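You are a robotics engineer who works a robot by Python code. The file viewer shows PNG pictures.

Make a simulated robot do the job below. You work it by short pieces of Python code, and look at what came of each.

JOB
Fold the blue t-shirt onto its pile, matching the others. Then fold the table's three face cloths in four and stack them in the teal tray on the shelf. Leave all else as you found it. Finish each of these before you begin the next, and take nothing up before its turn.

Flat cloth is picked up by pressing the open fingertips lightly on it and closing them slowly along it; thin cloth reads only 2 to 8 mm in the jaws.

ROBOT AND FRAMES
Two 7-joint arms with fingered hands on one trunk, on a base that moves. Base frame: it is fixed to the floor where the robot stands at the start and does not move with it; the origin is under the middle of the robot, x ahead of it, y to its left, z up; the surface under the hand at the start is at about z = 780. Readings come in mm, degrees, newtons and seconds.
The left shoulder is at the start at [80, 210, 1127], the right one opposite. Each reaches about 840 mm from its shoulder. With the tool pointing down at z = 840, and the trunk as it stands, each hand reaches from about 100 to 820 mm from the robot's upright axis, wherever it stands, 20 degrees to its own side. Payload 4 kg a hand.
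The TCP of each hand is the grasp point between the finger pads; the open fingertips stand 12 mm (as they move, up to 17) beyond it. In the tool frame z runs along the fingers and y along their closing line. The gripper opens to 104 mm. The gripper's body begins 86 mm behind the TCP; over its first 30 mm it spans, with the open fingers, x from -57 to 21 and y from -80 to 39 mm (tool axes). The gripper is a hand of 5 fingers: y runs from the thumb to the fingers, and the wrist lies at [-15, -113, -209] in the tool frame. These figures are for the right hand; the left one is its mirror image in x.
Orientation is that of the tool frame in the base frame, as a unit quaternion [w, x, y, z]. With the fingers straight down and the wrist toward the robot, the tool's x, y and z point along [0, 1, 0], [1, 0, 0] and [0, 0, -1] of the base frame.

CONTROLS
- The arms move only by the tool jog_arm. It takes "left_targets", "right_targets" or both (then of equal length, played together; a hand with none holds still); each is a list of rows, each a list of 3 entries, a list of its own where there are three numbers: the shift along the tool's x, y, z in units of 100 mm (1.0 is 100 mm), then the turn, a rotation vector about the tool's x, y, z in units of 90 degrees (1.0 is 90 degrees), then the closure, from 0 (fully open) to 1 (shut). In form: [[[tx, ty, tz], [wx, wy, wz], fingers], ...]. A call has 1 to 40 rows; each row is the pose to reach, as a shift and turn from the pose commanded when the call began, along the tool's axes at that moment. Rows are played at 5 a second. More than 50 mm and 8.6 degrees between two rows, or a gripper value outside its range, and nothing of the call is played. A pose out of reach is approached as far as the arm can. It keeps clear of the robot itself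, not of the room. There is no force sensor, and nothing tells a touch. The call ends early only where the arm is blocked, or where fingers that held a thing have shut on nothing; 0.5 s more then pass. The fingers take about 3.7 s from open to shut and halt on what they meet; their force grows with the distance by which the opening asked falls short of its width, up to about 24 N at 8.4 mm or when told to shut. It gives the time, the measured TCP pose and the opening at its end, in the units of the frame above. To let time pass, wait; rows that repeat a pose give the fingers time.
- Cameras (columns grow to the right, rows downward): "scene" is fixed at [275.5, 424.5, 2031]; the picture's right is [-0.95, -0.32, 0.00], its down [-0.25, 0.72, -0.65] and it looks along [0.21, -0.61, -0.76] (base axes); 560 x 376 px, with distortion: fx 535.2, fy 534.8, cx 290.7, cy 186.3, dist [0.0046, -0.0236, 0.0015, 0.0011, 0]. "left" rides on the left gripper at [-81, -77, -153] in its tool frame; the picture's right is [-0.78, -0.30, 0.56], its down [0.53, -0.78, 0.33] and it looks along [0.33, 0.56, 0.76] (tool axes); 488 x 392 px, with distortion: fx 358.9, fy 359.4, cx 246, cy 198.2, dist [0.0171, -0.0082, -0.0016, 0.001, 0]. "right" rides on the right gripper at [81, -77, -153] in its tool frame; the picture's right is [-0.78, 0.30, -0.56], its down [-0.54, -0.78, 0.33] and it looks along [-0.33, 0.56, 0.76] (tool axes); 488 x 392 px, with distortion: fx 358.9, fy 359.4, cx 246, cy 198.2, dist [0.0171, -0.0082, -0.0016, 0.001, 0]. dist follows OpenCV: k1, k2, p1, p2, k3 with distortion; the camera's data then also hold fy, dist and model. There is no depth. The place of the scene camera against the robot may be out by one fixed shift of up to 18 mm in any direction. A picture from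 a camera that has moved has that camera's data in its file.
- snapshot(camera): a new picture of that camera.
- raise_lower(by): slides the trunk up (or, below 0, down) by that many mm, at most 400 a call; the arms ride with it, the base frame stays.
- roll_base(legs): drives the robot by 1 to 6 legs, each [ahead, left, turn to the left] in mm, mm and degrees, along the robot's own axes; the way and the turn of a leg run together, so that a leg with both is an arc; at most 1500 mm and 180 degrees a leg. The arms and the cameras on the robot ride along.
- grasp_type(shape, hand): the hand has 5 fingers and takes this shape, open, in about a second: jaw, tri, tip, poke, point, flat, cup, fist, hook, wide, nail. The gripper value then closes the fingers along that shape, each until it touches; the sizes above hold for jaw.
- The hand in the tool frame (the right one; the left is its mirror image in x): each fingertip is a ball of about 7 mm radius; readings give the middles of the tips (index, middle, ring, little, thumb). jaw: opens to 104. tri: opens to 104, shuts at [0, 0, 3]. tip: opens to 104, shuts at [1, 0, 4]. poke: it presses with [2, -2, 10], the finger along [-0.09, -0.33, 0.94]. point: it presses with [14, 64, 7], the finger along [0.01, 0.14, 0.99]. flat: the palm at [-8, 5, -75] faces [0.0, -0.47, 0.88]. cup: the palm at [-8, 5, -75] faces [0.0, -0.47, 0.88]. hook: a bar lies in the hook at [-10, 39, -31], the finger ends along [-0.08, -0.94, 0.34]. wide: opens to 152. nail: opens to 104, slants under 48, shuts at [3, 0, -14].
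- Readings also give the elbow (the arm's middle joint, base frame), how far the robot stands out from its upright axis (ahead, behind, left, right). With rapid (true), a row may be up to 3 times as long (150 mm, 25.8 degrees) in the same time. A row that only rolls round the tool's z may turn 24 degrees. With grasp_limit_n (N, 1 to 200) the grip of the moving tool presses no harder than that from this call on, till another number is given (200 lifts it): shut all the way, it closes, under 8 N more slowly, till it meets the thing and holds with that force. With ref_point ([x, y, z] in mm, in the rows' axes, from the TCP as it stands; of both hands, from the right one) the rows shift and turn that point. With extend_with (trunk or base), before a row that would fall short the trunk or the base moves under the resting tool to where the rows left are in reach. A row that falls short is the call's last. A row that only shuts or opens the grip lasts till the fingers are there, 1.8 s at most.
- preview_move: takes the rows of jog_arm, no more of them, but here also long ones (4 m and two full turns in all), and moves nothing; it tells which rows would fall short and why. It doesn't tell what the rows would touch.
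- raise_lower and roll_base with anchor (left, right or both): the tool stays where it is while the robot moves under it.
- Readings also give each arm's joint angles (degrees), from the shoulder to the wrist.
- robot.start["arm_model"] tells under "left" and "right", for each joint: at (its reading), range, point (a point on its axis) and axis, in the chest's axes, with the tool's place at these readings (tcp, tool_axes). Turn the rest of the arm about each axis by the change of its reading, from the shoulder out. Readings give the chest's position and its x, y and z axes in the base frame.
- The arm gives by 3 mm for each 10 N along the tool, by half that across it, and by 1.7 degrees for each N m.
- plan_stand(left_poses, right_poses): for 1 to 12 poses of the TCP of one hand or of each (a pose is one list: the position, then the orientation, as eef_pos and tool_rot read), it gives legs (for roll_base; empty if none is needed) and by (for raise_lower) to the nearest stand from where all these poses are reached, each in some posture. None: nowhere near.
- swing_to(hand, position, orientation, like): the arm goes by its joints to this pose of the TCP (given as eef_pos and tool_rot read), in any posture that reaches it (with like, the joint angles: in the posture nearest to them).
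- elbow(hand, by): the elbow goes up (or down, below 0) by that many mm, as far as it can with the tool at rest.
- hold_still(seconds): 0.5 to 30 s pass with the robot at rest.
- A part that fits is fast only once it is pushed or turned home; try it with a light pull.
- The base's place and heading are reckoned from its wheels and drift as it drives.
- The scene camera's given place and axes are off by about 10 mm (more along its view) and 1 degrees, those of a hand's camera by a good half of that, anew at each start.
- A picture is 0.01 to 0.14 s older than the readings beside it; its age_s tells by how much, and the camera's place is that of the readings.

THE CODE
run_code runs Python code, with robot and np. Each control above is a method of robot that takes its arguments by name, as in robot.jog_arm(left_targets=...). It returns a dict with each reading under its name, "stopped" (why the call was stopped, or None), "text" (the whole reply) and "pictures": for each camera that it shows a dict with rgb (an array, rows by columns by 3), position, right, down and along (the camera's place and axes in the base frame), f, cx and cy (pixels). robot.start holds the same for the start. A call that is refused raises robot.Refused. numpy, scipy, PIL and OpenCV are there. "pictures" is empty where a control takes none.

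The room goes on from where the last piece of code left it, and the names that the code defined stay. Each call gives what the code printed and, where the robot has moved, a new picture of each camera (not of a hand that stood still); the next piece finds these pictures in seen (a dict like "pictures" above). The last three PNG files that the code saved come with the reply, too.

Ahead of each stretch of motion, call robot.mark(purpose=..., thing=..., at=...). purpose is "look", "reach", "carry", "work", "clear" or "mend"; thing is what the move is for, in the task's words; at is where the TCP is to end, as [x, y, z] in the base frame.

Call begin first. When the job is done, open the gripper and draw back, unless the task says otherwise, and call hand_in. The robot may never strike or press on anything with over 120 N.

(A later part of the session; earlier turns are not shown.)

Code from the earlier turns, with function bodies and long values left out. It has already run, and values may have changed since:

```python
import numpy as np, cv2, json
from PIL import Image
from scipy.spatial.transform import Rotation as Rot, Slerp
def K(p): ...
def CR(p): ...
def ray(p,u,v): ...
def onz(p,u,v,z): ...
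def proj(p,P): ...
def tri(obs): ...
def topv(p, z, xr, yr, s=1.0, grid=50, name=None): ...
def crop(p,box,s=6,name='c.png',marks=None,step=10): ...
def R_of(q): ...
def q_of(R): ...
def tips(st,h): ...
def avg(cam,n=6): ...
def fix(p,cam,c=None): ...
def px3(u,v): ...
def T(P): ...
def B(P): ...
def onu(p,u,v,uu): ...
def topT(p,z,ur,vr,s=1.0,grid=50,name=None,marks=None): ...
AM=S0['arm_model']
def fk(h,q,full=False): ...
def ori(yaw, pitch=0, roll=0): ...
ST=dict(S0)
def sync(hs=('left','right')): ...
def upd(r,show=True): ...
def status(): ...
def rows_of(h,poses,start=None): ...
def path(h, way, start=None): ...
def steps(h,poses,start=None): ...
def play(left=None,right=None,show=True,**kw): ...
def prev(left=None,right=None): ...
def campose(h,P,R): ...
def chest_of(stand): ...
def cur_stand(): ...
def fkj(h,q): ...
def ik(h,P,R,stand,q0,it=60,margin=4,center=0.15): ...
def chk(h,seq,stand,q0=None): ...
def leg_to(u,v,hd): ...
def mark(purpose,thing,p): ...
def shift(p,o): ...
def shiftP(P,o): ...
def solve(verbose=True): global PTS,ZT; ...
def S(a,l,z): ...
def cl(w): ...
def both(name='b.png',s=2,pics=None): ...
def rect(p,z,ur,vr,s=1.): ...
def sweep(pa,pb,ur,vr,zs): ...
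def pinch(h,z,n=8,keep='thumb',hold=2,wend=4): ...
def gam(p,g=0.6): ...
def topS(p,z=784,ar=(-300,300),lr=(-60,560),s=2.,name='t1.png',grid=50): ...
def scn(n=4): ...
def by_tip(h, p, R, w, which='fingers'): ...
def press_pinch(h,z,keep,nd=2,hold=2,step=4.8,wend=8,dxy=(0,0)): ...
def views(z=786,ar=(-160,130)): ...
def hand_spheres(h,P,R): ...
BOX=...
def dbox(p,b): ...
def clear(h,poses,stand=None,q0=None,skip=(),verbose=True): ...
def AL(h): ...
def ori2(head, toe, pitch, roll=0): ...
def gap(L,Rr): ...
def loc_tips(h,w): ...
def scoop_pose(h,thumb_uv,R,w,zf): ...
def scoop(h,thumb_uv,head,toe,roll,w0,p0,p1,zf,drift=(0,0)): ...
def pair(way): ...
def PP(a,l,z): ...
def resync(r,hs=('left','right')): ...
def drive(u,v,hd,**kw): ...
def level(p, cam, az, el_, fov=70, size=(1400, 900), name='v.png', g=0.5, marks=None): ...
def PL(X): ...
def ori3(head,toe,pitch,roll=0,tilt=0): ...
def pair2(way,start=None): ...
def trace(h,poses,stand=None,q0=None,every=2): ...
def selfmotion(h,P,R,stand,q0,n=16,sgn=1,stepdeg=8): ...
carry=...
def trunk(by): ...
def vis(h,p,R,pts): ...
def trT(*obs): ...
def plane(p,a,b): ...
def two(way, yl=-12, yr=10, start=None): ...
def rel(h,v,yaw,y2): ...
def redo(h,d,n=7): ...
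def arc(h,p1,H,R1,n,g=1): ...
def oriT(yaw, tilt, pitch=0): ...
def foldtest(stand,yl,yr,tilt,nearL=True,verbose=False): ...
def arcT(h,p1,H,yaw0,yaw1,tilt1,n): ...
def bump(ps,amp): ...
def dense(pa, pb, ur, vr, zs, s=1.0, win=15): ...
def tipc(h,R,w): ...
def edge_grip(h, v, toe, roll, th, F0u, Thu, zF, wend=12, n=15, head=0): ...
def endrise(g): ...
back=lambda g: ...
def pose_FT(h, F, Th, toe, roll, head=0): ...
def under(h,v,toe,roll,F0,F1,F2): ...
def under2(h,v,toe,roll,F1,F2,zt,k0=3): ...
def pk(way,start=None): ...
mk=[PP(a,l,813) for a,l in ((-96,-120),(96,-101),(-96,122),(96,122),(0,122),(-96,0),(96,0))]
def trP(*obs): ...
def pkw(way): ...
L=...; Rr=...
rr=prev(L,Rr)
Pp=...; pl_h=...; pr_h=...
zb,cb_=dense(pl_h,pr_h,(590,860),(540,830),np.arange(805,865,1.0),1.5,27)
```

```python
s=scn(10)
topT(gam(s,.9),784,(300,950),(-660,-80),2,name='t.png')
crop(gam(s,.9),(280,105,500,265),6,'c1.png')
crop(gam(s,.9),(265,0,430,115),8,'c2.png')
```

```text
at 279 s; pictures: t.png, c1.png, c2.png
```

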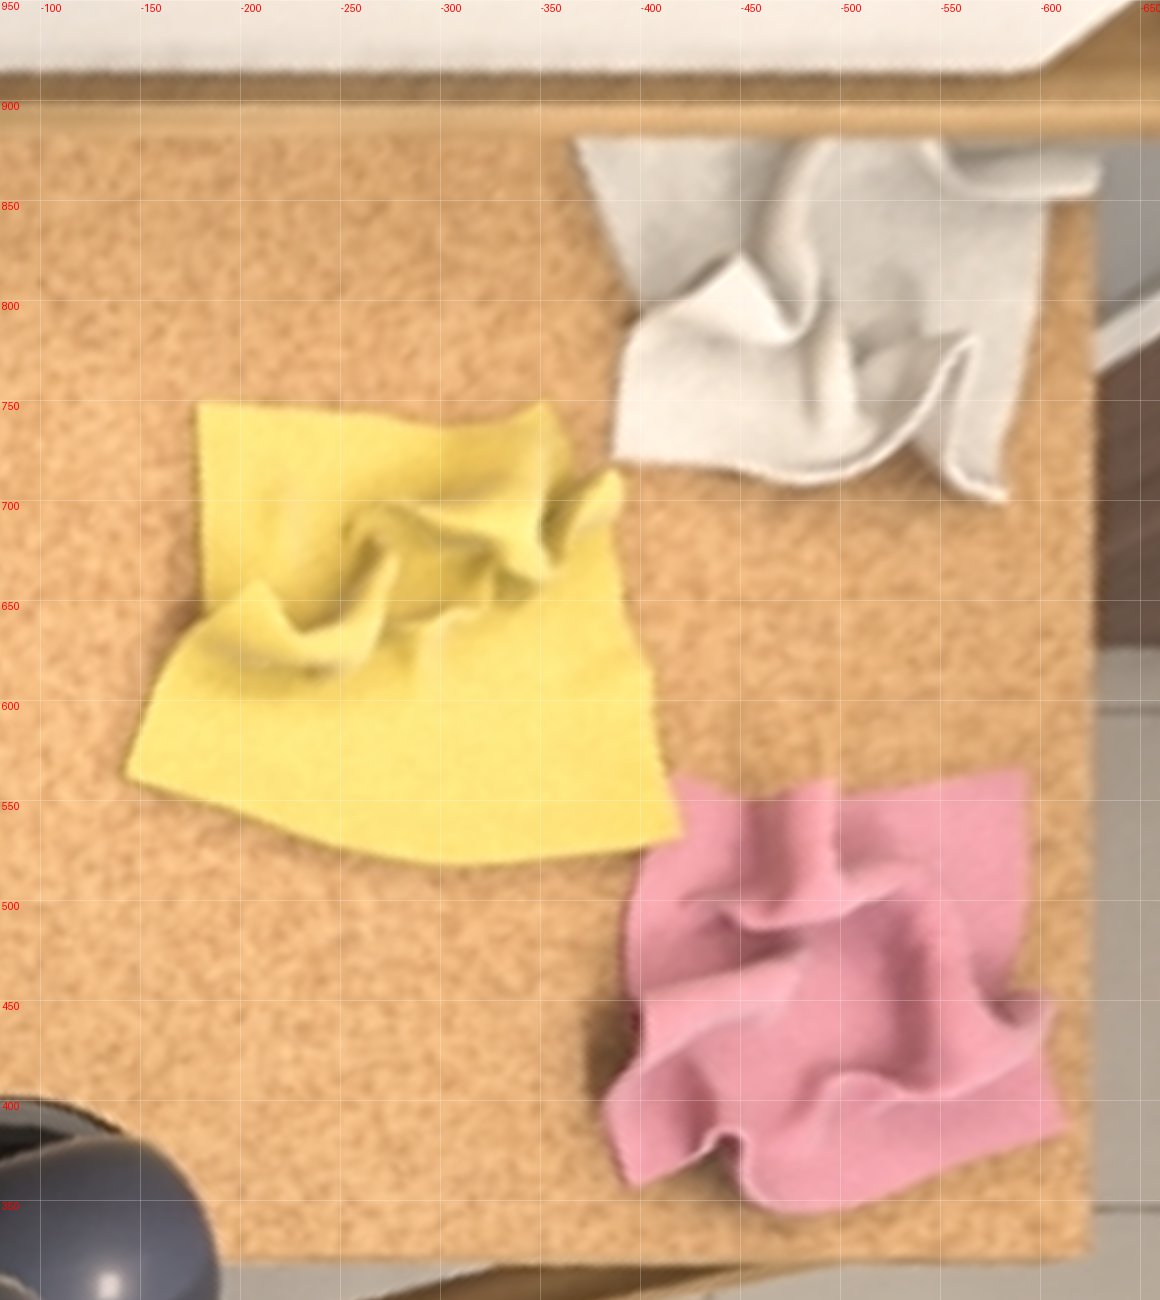

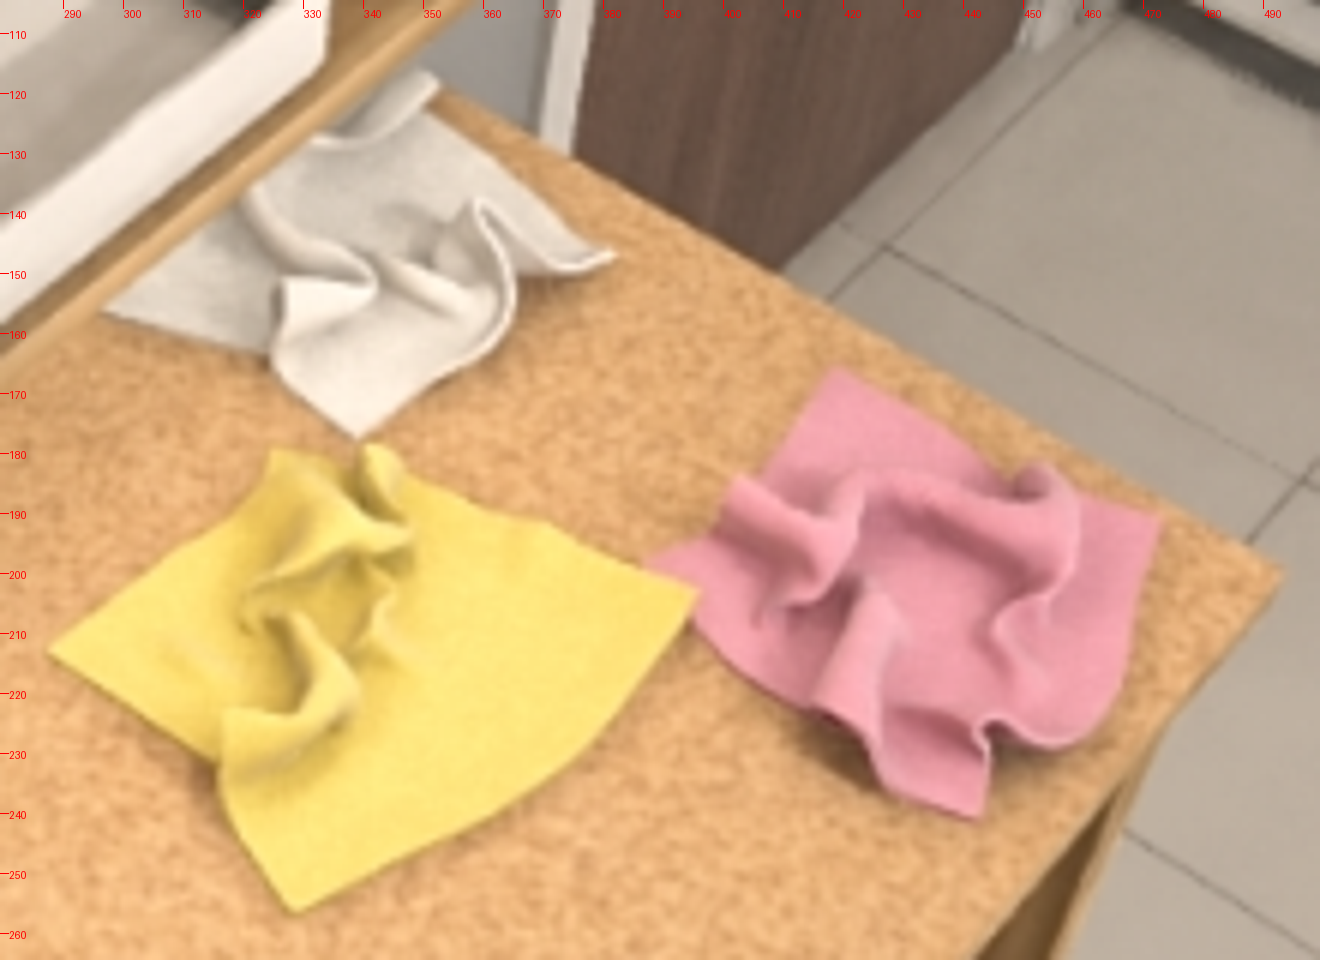

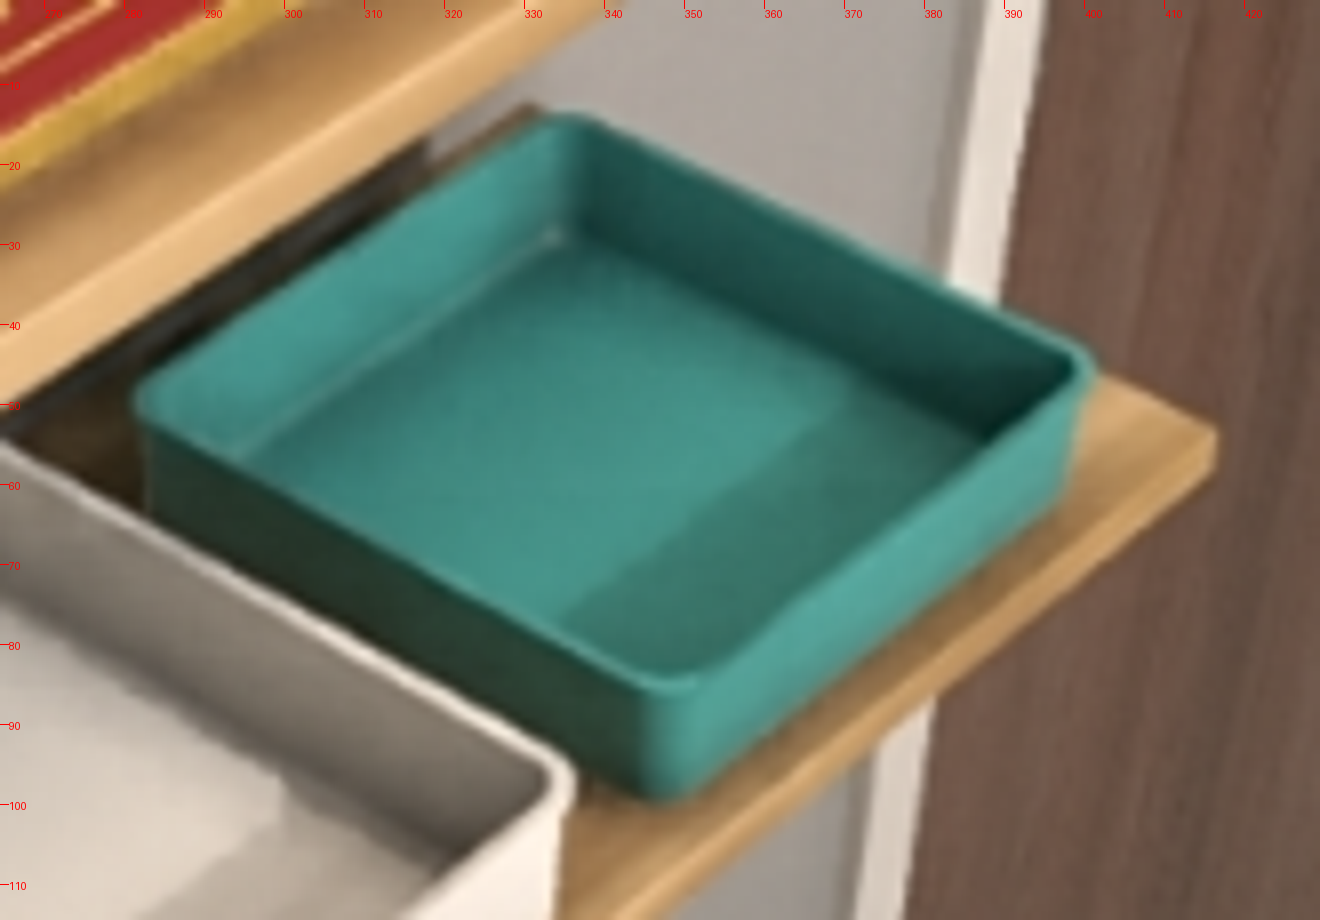

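```python
for z in (1215,1225,1235):
    print(z,[T(onz(s,*px,z)).round().tolist() for px in ((279.5,49),(335,11.5),(403,45),(348,87.5))])
print('bottom',[T(onz(s,*px,1176)).round().tolist() for px in ((348,101),(398,61))],'inner far floor',T(onz(s,333.5,29,1179)).round(), 'shelf corner',T(onz(s,416.5,53,1175)).round())
def reach(st):
    print(st)
    tests={'left':[([570,-165,792],ori(-15,2)),([500,-80,1085],ori(-12,25)),([690,-80,900],ori(-12,20)),([520,-80,805],ori(-12,30)),([735,-405,792],ori(-25,3)),([380,-410,792],ori(-30,2))],
           'right':[([550,-385,792],ori(8,2)),([500,-325,1085],ori(12,25)),([690,-325,900],ori(12,20)),([520,-325,805],ori(12,30)),([720,-565,792],ori(10,3)),([400,-590,792],ori(20,2)),([575,-200,792],ori(90,0)),([540,-400,1380],ori(0,35)),([850,-422,1320],ori(0,48)),([735,-422,1205],ori(0,17))]}
    for h in tests:
        out=[]
        for p,R in tests[h]:
            best=None
            for q0 in ([50,50,-70,100,40,-80,20],[20,50,-40,90,20,-80,10],[50,-20,-30,110,20,-50,-50]):
                q,e,pts=ik(h,B(p),R,st,q0); rg=np.array(AM[h]['range']); m=np.min(np.minimum(q-rg[:,0],rg[:,1]-q))
                if best is None or (e>2,-m)<best[0]: best=((e>2,-m),round(e),round(m))
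            out.append(best[1:])
        print(' ',h,out)
for st in ((30,-290,0,1164),(30,-290,0,1230),(70,-290,0,1230),(70,-290,0,1164),(30,-290,0,1300)): reach(st)
```

```text
1215 [[894.0, -318.0, 1215.0], [896.0, -546.0, 1215.0], [666.0, -540.0, 1215.0], [667.0, -313.0, 1215.0]]
1225 [[884.0, -308.0, 1225.0], [886.0, -533.0, 1225.0], [659.0, -527.0, 1225.0], [660.0, -303.0, 1225.0]]
1235 [[874.0, -298.0, 1235.0], [876.0, -521.0, 1235.0], [652.0, -514.0, 1235.0], [653.0, -293.0, 1235.0]]
bottom [[663.0, -313.0, 1176.0], [663.0, -523.0, 1176.0]] inner far floor [ 879. -521. 1179.] shelf corner [ 647. -585. 1175.]
(30, -290, 0, 1164)
  left [(0, 51), (0, 18), (0, 63), (0, 40), (70, 4), (0, 35)]
  right [(0, 45), (0, 18), (0, 60), (0, 44), (0, 46), (0, 25), (0, 42), (0, 9), (0, 28), (0, 29)]
(30, -290, 0, 1230)
  left [(0, 61), (0, 17), (0, 70), (0, 52), (170, 4), (0, 48)]
  right [(0, 56), (0, 22), (0, 68), (0, 54), (0, 35), (0, 37), (0, 30), (0, 14), (0, 39), (0, 37)]
(70, -290, 0, 1230)
  left [(0, 55), (0, 9), (0, 61), (0, 46), (0, 7), (0, 46)]
  right [(0, 52), (0, 15), (0, 64), (0, 44), (0, 50), (0, 34), (0, 46), (0, 10), (0, 44), (0, 32)]
(70, -290, 0, 1164)
  left [(0, 47), (0, 11), (0, 55), (0, 34), (0, 26), (0, 32)]
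  right [(0, 42), (0, 17), (0, 55), (0, 38), (0, 60), (0, 22), (0, 53), (0, 4), (0, 33), (0, 28)]
(30, -290, 0, 1300)
  left [(0, 69), (0, 19), (0, 64), (0, 56), (268, 4), (0, 60)]
  right [(0, 68), (0, 24), (0, 60), (0, 52), (0, 14), (0, 48), (3, 4), (0, 17), (0, 49), (0, 42)]
at 279 s; pictures: none, as the robot has not moved
```

```python
s0=cur_stand(); st=(50,-300,0,s0[3])
a=carry((B([545,-165,900]),ori(-14,2),cl(50)),st,s0); b=carry((B([520,-390,900]),ori(6,2),cl(50)),st,s0)
print(T(a[0]).round(),T(b[0]).round())
L=path('left',[(3,[575,720,965],ori(-12,4),cl(46)),(6,T(a[0]),a[1],cl(50))]); Rr=path('right',[(3,[600,540,965],ori(30,4),cl(46)),(6,T(b[0]),b[1],cl(50))])
clear('left',L); clear('right',Rr); print(gap(L,Rr),steps('left',L),steps('right',Rr)); rr=prev(L,Rr)
if 'every row' in rr['text']:
    mark('reach','yellow face cloth',[545,-165,900])
    play(L,Rr)
    print(ST['left_joint angles'],ST['right_joint angles'])
    Pp={c:gam(avg(c,2),.7) for c in ('left','right')}; both('b1.png',2,Pp)
```

```text
[512. 590. 900.] [562. 369. 900.]
left ik err 116.9 {'shelf': (35, 0, 6), 'sidewall': (32, 8, 14)} q [  48.   89. -103.  110.   50.  -56.   62.]
right ik err 0.1 {'shelf': (21, 0, 8)} q [ 38.  52. -79. 114.  25. -90.  52.]
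(30, 0, 10, 10) (np.float64(35.9), np.float64(2.9)) (np.float64(42.4), np.float64(0.9))
left hand would fall short: row 8, 9 (row 8: joint 5, 7 at its end (1 is at the shoulder); short by 13.0 mm and 2.0 degrees; another posture of the arm reaches the last pose; with extend_with the robot looks for a place from which the rows are in reach)
left fingertips at the last pose, as now bent (base frame): [[725.0, 338.0, 896.0], [729.0, 354.0, 896.0], [736.0, 370.0, 900.0], [741.0, 384.0, 913.0], [670.0, 361.0, 895.0]]
right fingertips at the last pose, as now bent (base frame): [[689.0, 135.0, 898.0], [690.0, 118.0, 898.0], [690.0, 101.0, 902.0], [693.0, 86.0, 914.0], [631.0, 125.0, 897.0]]
at 279 s; pictures: scene
```

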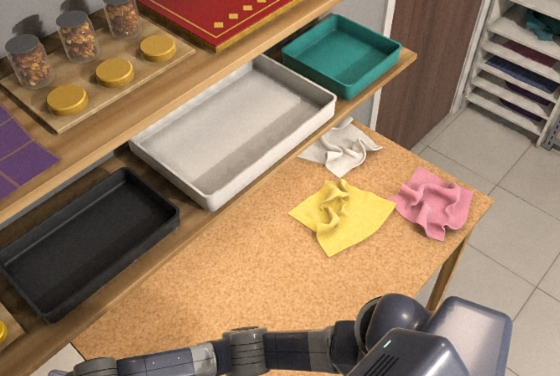

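```python
print(ST['left_joint angles'])
for mid in ([(4,[565,715,950],ori(-8,22)),(4,[520,620,915],ori(0,20))],[(4,[580,720,940],ori(-5,28)),(4,[530,630,915],ori(2,24))]):
    L=path('left',[(n,p,R,cl(46)) for n,p,R in mid]+[(4,T(a[0]),a[1],cl(50))])
    q=trace('left',L,every=3); print(gap(L,Rr),steps('left',L)); rr=prev(L,Rr)
    if 'every row' in rr['text']: break
```

```text
[44.4, 101.9, -107.0, 61.9, -51.5, 44.5, 151.9]
left 0 [616. 740. 972.] e 0.2 [  46.  105. -114.   68.  -44.   34.  149.] elb [ 196.  794. 1250.] wr [ 484.  792. 1164.]
left 3 [565. 715. 950.] e 0.2 [  59.  106. -121.   94.  -21.    1.  127.] elb [ 135.  808. 1259.] wr [ 385.  756. 1101.]
left 6 [527. 639. 922.] e 0.0 [  60.   98. -116.  112.   17.  -27.   86.] elb [ 131.  819. 1214.] wr [ 348.  661. 1078.]
left 9 [514. 599. 905.] e 0.0 [  55.   85. -105.  114.   36.  -49.   64.] elb [ 154.  819. 1143.] wr [ 362.  608. 1088.]
left 11 [512. 590. 900.] e 0.0 [ 50.  82. -98. 110.  48. -61.  57.] elb [ 181.  810. 1124.] wr [ 390.  594. 1105.]
(31, 11, 10, 10) (np.float64(33.0), np.float64(5.1))
left hand would fall short: row 4, 5, 6, 7, 8, 9, 10, 11, 12 (row 4: the arm would meet the robot's body; short by 20.0 mm and 5.0 degrees; another posture of the arm reaches the last pose; with extend_with the robot looks for a place from which the rows are in reach)
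left fingertips at the last pose, as now bent (base frame): [[725.0, 338.0, 896.0], [729.0, 354.0, 896.0], [736.0, 370.0, 900.0], [741.0, 384.0, 913.0], [670.0, 361.0, 895.0]]
right fingertips at the last pose, as now bent (base frame): [[689.0, 135.0, 898.0], [690.0, 118.0, 898.0], [690.0, 101.0, 902.0], [693.0, 86.0, 914.0], [631.0, 125.0, 897.0]]
left 0 [619. 741. 971.] e 0.2 [  46.  105. -114.   69.  -43.   31.  149.] elb [ 194.  795. 1250.] wr [ 481.  791. 1159.]
left 3 [580. 720. 940.] e 0.1 [  61.   97. -118.   94.  -21.   -6.  119.] elb [ 127.  820. 1212.] wr [ 384.  752. 1071.]
left 6 [539. 650. 920.] e 0.0 [  62.   90. -114.  111.    9.  -29.   87.] elb [ 120.  824. 1175.] wr [ 348.  664. 1062.]
left 9 [517. 603. 905.] e 0.0 [  56.   83. -105.  114.   32.  -49.   66.] elb [ 150.  819. 1133.] wr [ 359.  609. 1083.]
left 11 [512. 590. 900.] e 0.0 [ 50.  82. -98. 110.  48. -61.  57.] elb [ 181.  810. 1124.] wr [ 390.  594. 1105.]
(31, 11, 10, 10) (np.float64(30.8), np.float64(6.8))
left hand would fall short: row 10, 11, 12 (row 10: joint 5, 7 at its end (1 is at the shoulder); short by 7.0 mm and 3.0 degrees; another posture of the arm reaches the last pose; with extend_with the robot looks for a place from which the rows are in reach)
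left fingertips at the last pose, as now bent (base frame): [[725.0, 338.0, 896.0], [729.0, 354.0, 896.0], [736.0, 370.0, 900.0], [741.0, 384.0, 913.0], [670.0, 361.0, 895.0]]
right fingertips at the last pose, as now bent (base frame): [[689.0, 135.0, 898.0], [690.0, 118.0, 898.0], [690.0, 101.0, 902.0], [693.0, 86.0, 914.0], [631.0, 125.0, 897.0]]
at 279 s; pictures: scene
```

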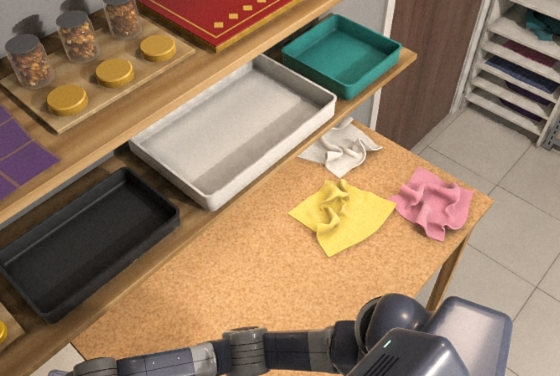

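```python
def fk_pose(h,q,stand=None):
    c,Rc=chest_of(stand or cur_stand()); p,r_,pts,J=fkj(h,np.array(q,float)); return Rc@p+c,Rc@r_,T(pts@Rc.T+c)
q0=np.array(ST['left_joint angles']); q1,e,_=ik('left',a[0],a[1],cur_stand(),[50,70,-85,108,48,-65,45]); print(q1.round(),e)
ps=[]
for t in np.linspace(0,1,11):
    P,R,pts=fk_pose('left',q0+(q1-q0)*t); ps.append((P,R,0))
    sp=hand_spheres('left',P,R)+[(pts[3],55)]
    print(round(t,1),T(P).round(),'elb',pts[3].round(),{n:round(min(dbox(p,b_)-r_ for p,r_ in sp)) for n,b_ in BOX.items() if n in('shelf','sidewall','table')},gap([ps[-1]],[Rr[-1]])[0])
```

```text
[ 51.  69. -89. 110.  43. -70.  47.] 0.007638535340331463
0.0 [618. 749. 979.] elb [ 205.  795. 1232.] {'shelf': 28, 'sidewall': 38, 'table': 211} 246
0.1 [648. 699. 990.] elb [ 204.  800. 1215.] {'shelf': 20, 'sidewall': 42, 'table': 225} 218
0.2 [ 670.  663. 1009.] elb [ 202.  803. 1198.] {'shelf': 12, 'sidewall': 39, 'table': 231} 192
0.3 [ 685.  644. 1028.] elb [ 199.  806. 1180.] {'shelf': 4, 'sidewall': 36, 'table': 238} 168
0.4 [ 692.  638. 1039.] elb [ 196.  807. 1162.] {'shelf': -4, 'sidewall': 35, 'table': 242} 148
0.5 [ 690.  640. 1037.] elb [ 193.  808. 1145.] {'shelf': -1, 'sidewall': 34, 'table': 238} 131
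0.6 [ 678.  644. 1022.] elb [ 189.  807. 1127.] {'shelf': 13, 'sidewall': 35, 'table': 226} 115
0.7 [655. 643. 994.] elb [ 185.  806. 1110.] {'shelf': 38, 'sidewall': 36, 'table': 207} 98
0.8 [619. 634. 960.] elb [ 181.  803. 1092.] {'shelf': 73, 'sidewall': 39, 'table': 185} 76
0.9 [571. 615. 927.] elb [ 176.  800. 1075.] {'shelf': 115, 'sidewall': 42, 'table': 164} 51
1.0 [512. 590. 900.] elb [ 171.  795. 1059.] {'shelf': 159, 'sidewall': 47, 'table': 131} 31
at 279 s; pictures: none, as the robot has not moved
```

```python
res=[]
for y1,p1,r1 in ((-20,22,0),(-20,30,-10),(-10,35,0),(-30,25,-10),(-5,28,-15),(-30,15,0),(10,35,0),(-20,40,0)):
    for P1_ in ([590,690,940],[620,660,930]):
        L=path('left',[(5,P1_,ori(y1,p1,r1),cl(46)),(4,[545,615,912],ori((y1+5)/2,p1*.7,r1/2),cl(48)),(4,T(a[0]),a[1],cl(50))])
        ext=L+[(a[0],ori(5,-12),cl(50))]
        r=robot.preview_move(left_targets=rows_of('left',ext))
        ok='every row' in r['text']; print(y1,p1,r1,P1_,ok,steps('left',L),gap(L,Rr)[0], '' if ok else r['text'][:70])
        if ok: res.append(L)
```

```text
-20 22 0 [590, 690, 940] False (np.float64(26.3), np.float64(4.6)) 31 left hand would fall short: row 12, 13, 14 (row 12: joint 5, 7 at its 
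-20 22 0 [620, 660, 930] False (np.float64(27.2), np.float64(4.6)) 31 left hand would fall short: row 7, 8, 9, 10, 11, 12, 13, 14 (row 7: th
-20 30 -10 [590, 690, 940] True (np.float64(26.3), np.float64(5.7)) 31 
-20 30 -10 [620, 660, 930] True (np.float64(27.2), np.float64(5.7)) 31 
-10 35 0 [590, 690, 940] True (np.float64(26.3), np.float64(6.5)) 31 
-10 35 0 [620, 660, 930] True (np.float64(27.2), np.float64(6.5)) 31 
-30 25 -10 [590, 690, 940] False (np.float64(26.3), np.float64(5.9)) 31 left hand would fall short: row 13, 14 (row 13: joint 5, 7 at its end 
-30 25 -10 [620, 660, 930] False (np.float64(27.2), np.float64(5.9)) 31 left hand would fall short: row 13, 14 (row 13: joint 5, 7 at its end 
-5 28 -15 [590, 690, 940] True (np.float64(26.3), np.float64(6.2)) 31 
-5 28 -15 [620, 660, 930] True (np.float64(27.2), np.float64(6.2)) 31 
-30 15 0 [590, 690, 940] False (np.float64(26.3), np.float64(4.9)) 31 left hand would fall short: row 12, 13, 14 (row 12: joint 5, 7 at its 
-30 15 0 [620, 660, 930] False (np.float64(27.2), np.float64(4.9)) 31 left hand would fall short: row 12, 13, 14 (row 12: joint 5, 7 at its 
10 35 0 [590, 690, 940] False (np.float64(26.3), np.float64(8.2)) 22 left hand would fall short: row 8, 9, 10, 11, 12, 13, 14 (row 8: joint
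10 35 0 [620, 660, 930] False (np.float64(27.2), np.float64(8.2)) 13 left hand would fall short: row 5, 6, 7, 8, 9, 10, 11, 12, 13, 14 (row
-20 40 0 [590, 690, 940] True (np.float64(26.3), np.float64(7.5)) 31 
-20 40 0 [620, 660, 930] True (np.float64(27.2), np.float64(7.5)) 31
at 279 s; pictures: scene
```

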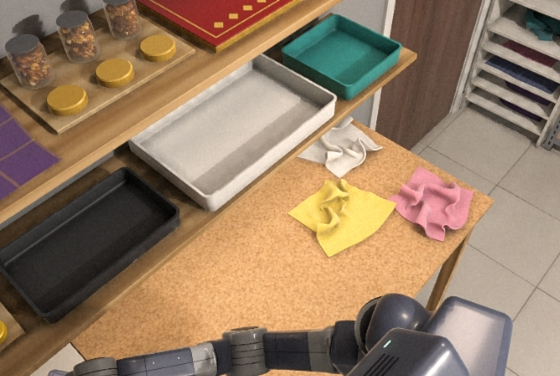

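```python
L=path('left',[(5,[590,690,940],ori(-10,35,0),cl(46)),(4,[545,615,912],ori(-2.5,24.5,0),cl(48)),(4,T(a[0]),a[1],cl(50))])
clear('left',L)
mark('clear','blue t-shirt',T(a[0]))
r=play(L,Rr)
print(ST['left_joint angles'],ST['right_joint angles'])
Pp={c:gam(avg(c,2),.7) for c in ('left','right')}; both('b0.png',2,Pp)
if not r['stopped'] and ST['left_joint angles'][5]<0:
    mark('reach','yellow face cloth',[545,-165,900])
    drive(50,-300,0)
    Pp={c:gam(avg(c,4),.75) for c in ('left','right')}; both('b1.png',2,Pp)
```

```text
left ik err 0.2 {'shelf': (40, 0, 6), 'sidewall': (17, 4, 14)} q [ 50.  83. -99. 110.  48. -60.  58.]
t 284.0 stopped None base [ 89. 296.] 19.1 chest z 1163.1
  left [511.4 592.1 899.4] err [-0.2  1.9 -0.6] 0.5 w 48.1 tip z [889.7 890.2 893.8 905.4 888.4] elbow [ 195.  802. 1208.]
  right [561.  369.4 901. ] err [-0.5  0.   1. ] 0.5 w 48.4 tip z [891.9 891.  894.8 907.8 889.9] elbow [353. 120. 890.]
[47.5, 97.4, -108.5, 110.7, 51.5, -49.1, 69.5] [15.1, 27.3, -41.2, 114.0, 3.8, -97.4, 24.2]
t 287.9 stopped None base [  49. -307.] -0.4 chest z 1163.2
  left [ 546.9 -171.5  899.6] err [ 0.5  1.8 -0.6] 0.5 w 48.1 tip z [889.9 890.4 894.  905.7 888.6] elbow [ 318.  132. 1208.]
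  right [ 520.9 -397.8  901.2] err [-0.4  0.2  1. ] 0.5 w 48.4 tip z [892.  891.1 895.  908.  890.1] elbow [ 243. -565.  890.]
[-137.7326749401179, -583.6973575184842, -19.1] [560.0, 270.0, 510.0, 320.0]
at 288 s; pictures: scene, right, left, b0.png, b1.png
```

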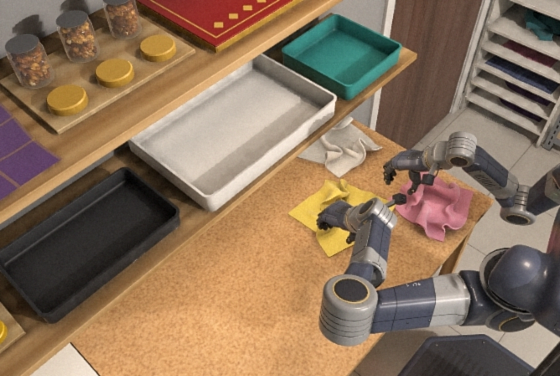

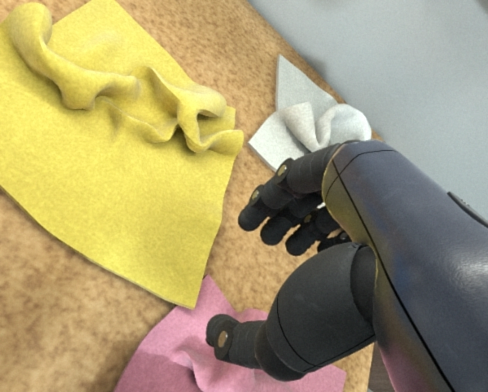

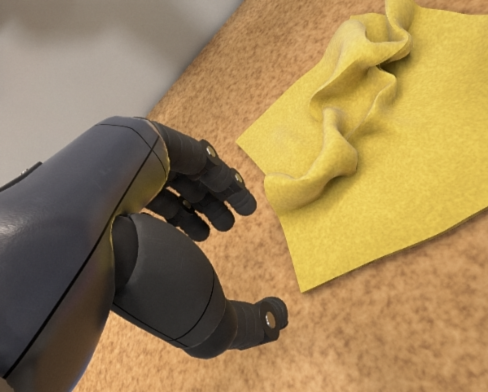

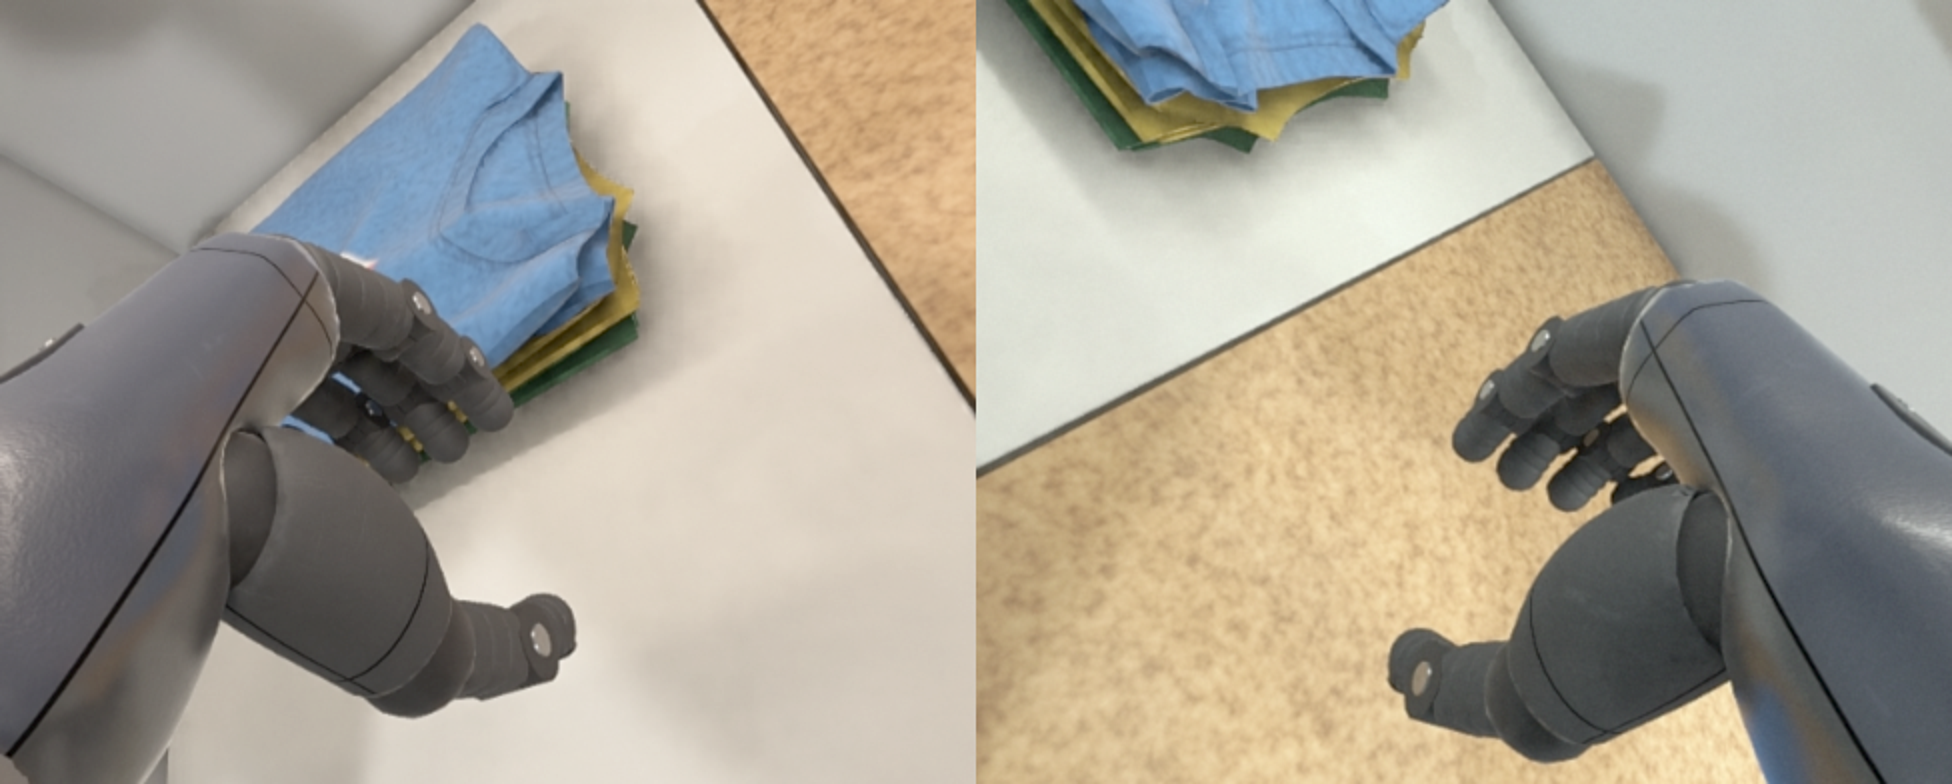

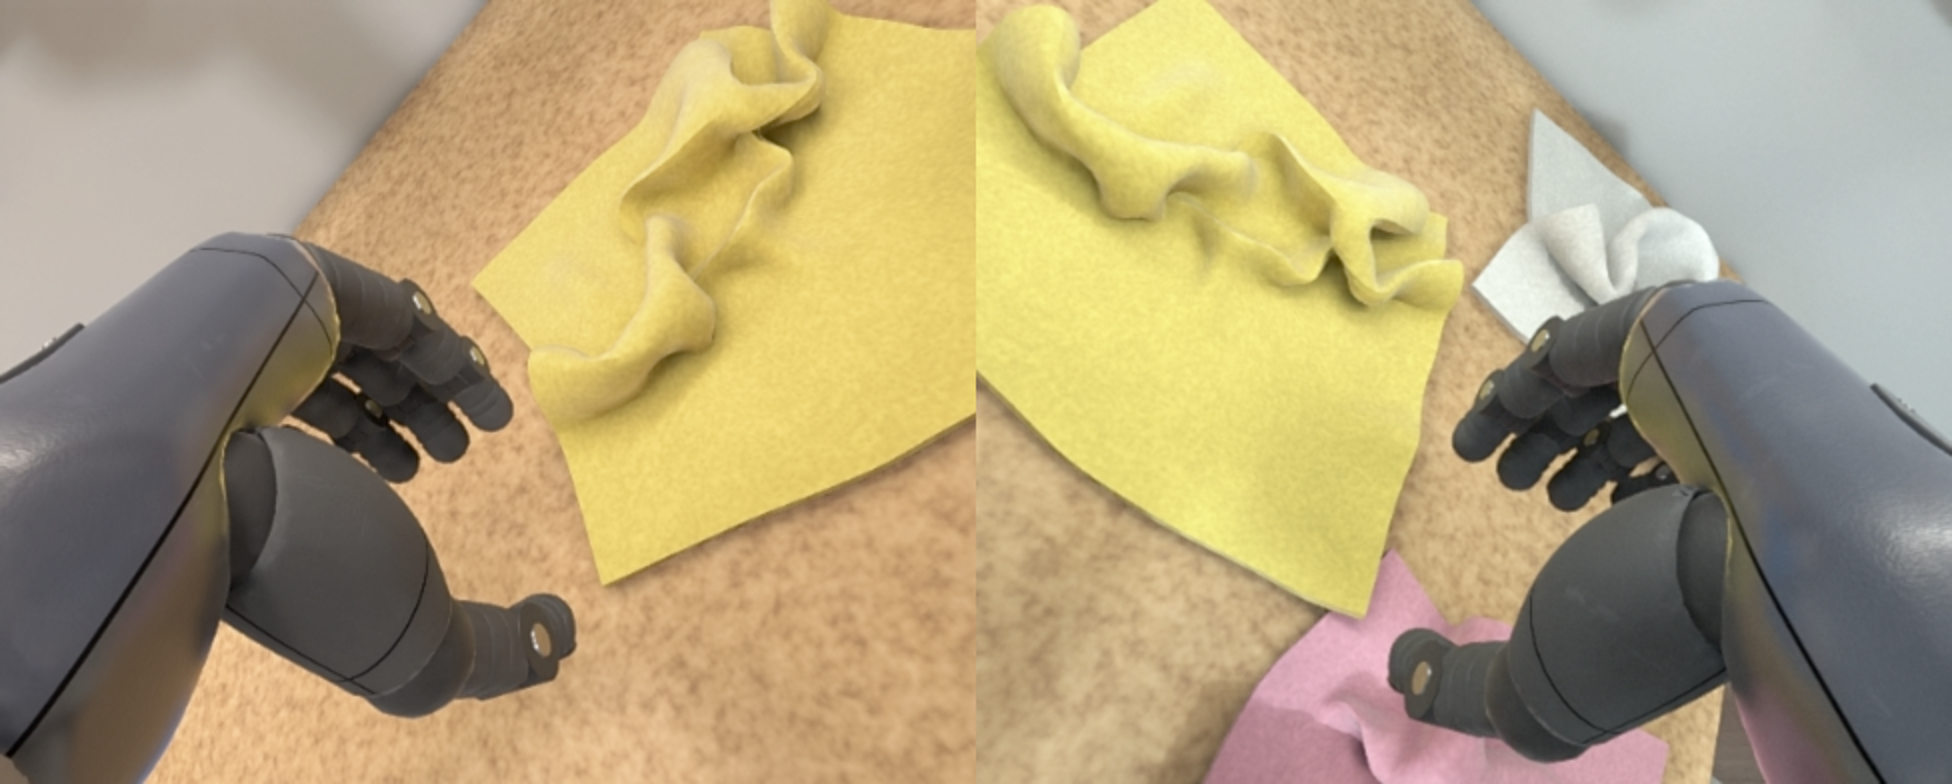

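```python
status()
```

```text
t 287.9 stopped None base [  49. -307.] -0.4 chest z 1163.2
  left [ 546.9 -171.5  899.6] err [ 0.5  1.8 -0.6] 0.5 w 48.1 tip z [889.9 890.4 894.  905.7 888.6] elbow [ 318.  132. 1208.]
  right [ 520.9 -397.8  901.2] err [-0.4  0.2  1. ] 0.5 w 48.4 tip z [892.  891.1 895.  908.  890.1] elbow [ 243. -565.  890.]
at 288 s; pictures: none, as the robot has not moved
```

```python
S=scn(6)
topT(S,785,(300,950),(-650,100),s=1.6,name='top.png')
Pp={c:avg(c,4) for c in ('left','right')}
both('b.png',2,Pp)
Image.fromarray(S['rgb']).resize((1120,752),Image.BICUBIC).save('s.png')
```

```text
at 288 s; pictures: top.png, b.png, s.png
```

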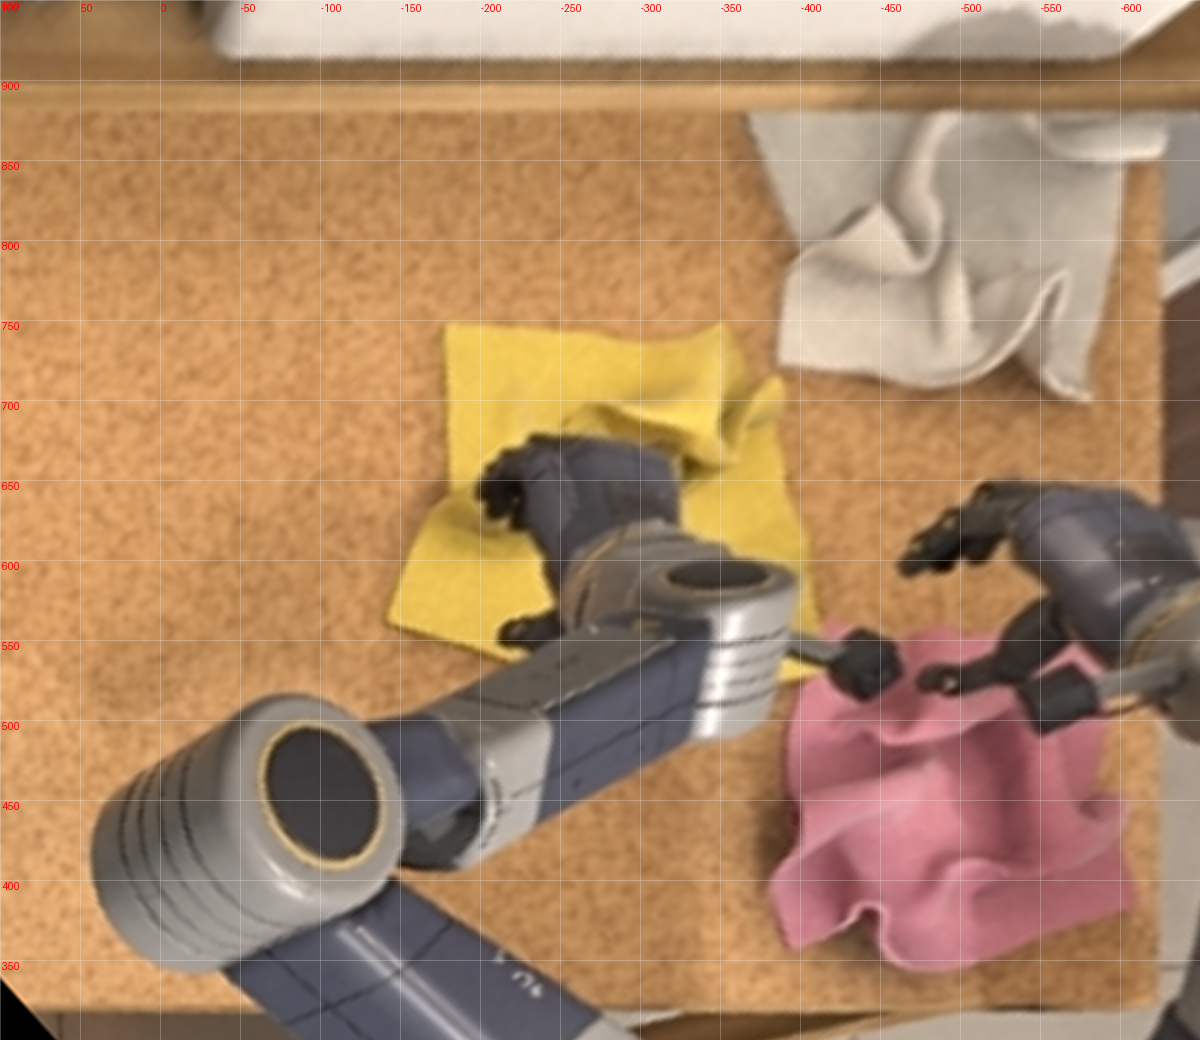

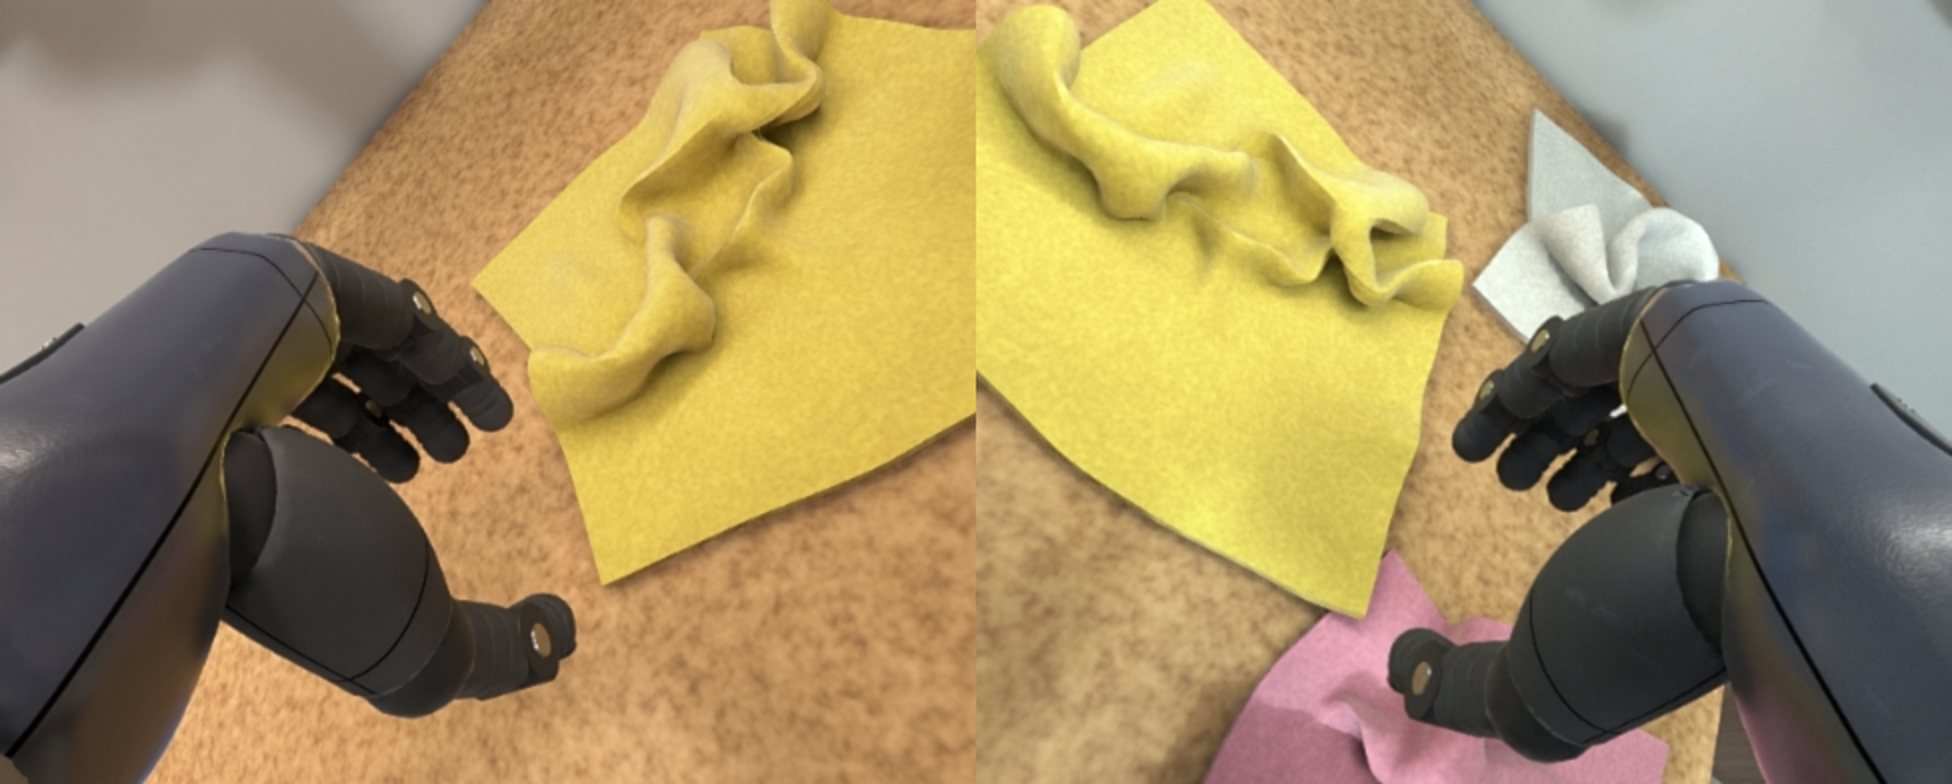

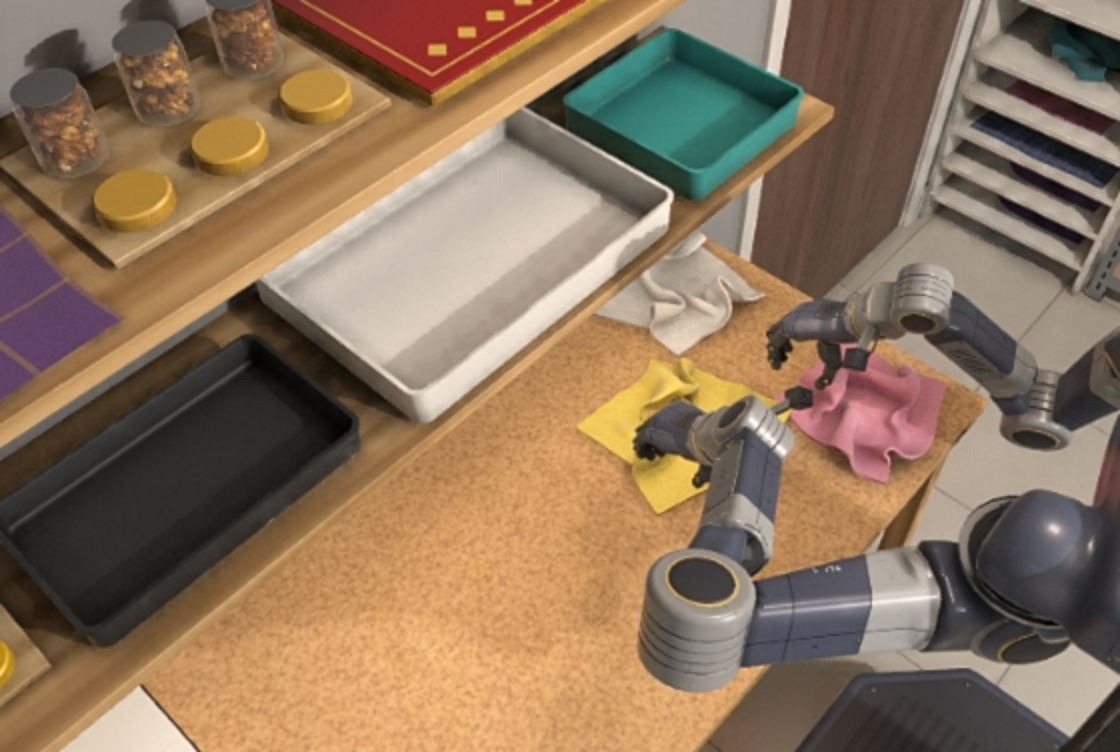

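```python
pl=fix(Pp['left'],'left'); pr=fix(Pp['right'],'right')
for z in (783,786,790):
    print(z,'L corner',T(onz(pl,302.5,291.5,z)).round(1),'R corner',T(onz(pr,195,307.5,z)).round(1),'farleft',T(onz(pl,236,143,z)).round(1),'white NL',T(onz(pr,249,144,z)).round(1),'pink FL',T(onz(pr,208,274,z)).round(1))
A=topT(gam(pl,.8),784,(450,800),(-470,-100),s=2.4); Bq=topT(gam(pr,.8),784,(450,800),(-470,-100),s=2.4)
I=Image.new('RGB',(A.width*2,A.height)); I.paste(A,(0,0)); I.paste(Bq,(A.width,0)); I.save('t2.png')
crop(S,(270,120,490,270),5,'c.png')
print(BOX)
```

```text
783 L corner [ 565.1 -150.   783. ] R corner [ 534.8 -426.   783. ] farleft [ 748.9 -185.9  783. ] white NL [ 723.1 -397.2  783. ] pink FL [ 565.6 -423.1  783. ]
786 L corner [ 563.7 -150.9  786. ] R corner [ 533.6 -424.9  786. ] farleft [ 745.5 -186.4  786. ] white NL [ 719.9 -396.4  786. ] pink FL [ 564.1 -422.   786. ]
790 L corner [ 561.9 -152.1  790. ] R corner [ 532.1 -423.4  790. ] farleft [ 740.9 -187.   790. ] white NL [ 715.6 -395.4  790. ] pink FL [ 562.2 -420.6  790. ]
{'shelf': ([640, -600, 1148], [960, 900, 1182]), 'upper': ([636, -600, 1470], [960, 900, 1505]), 'wall': ([937, -2000, 0], [1200, 2000, 2500]), 'sidewall': ([-2000, 897, 0], [2000, 1200, 2500]), 'table': ([318, -622, 740], [937, 897, 780])}
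at 288 s; pictures: t2.png, c.png
```

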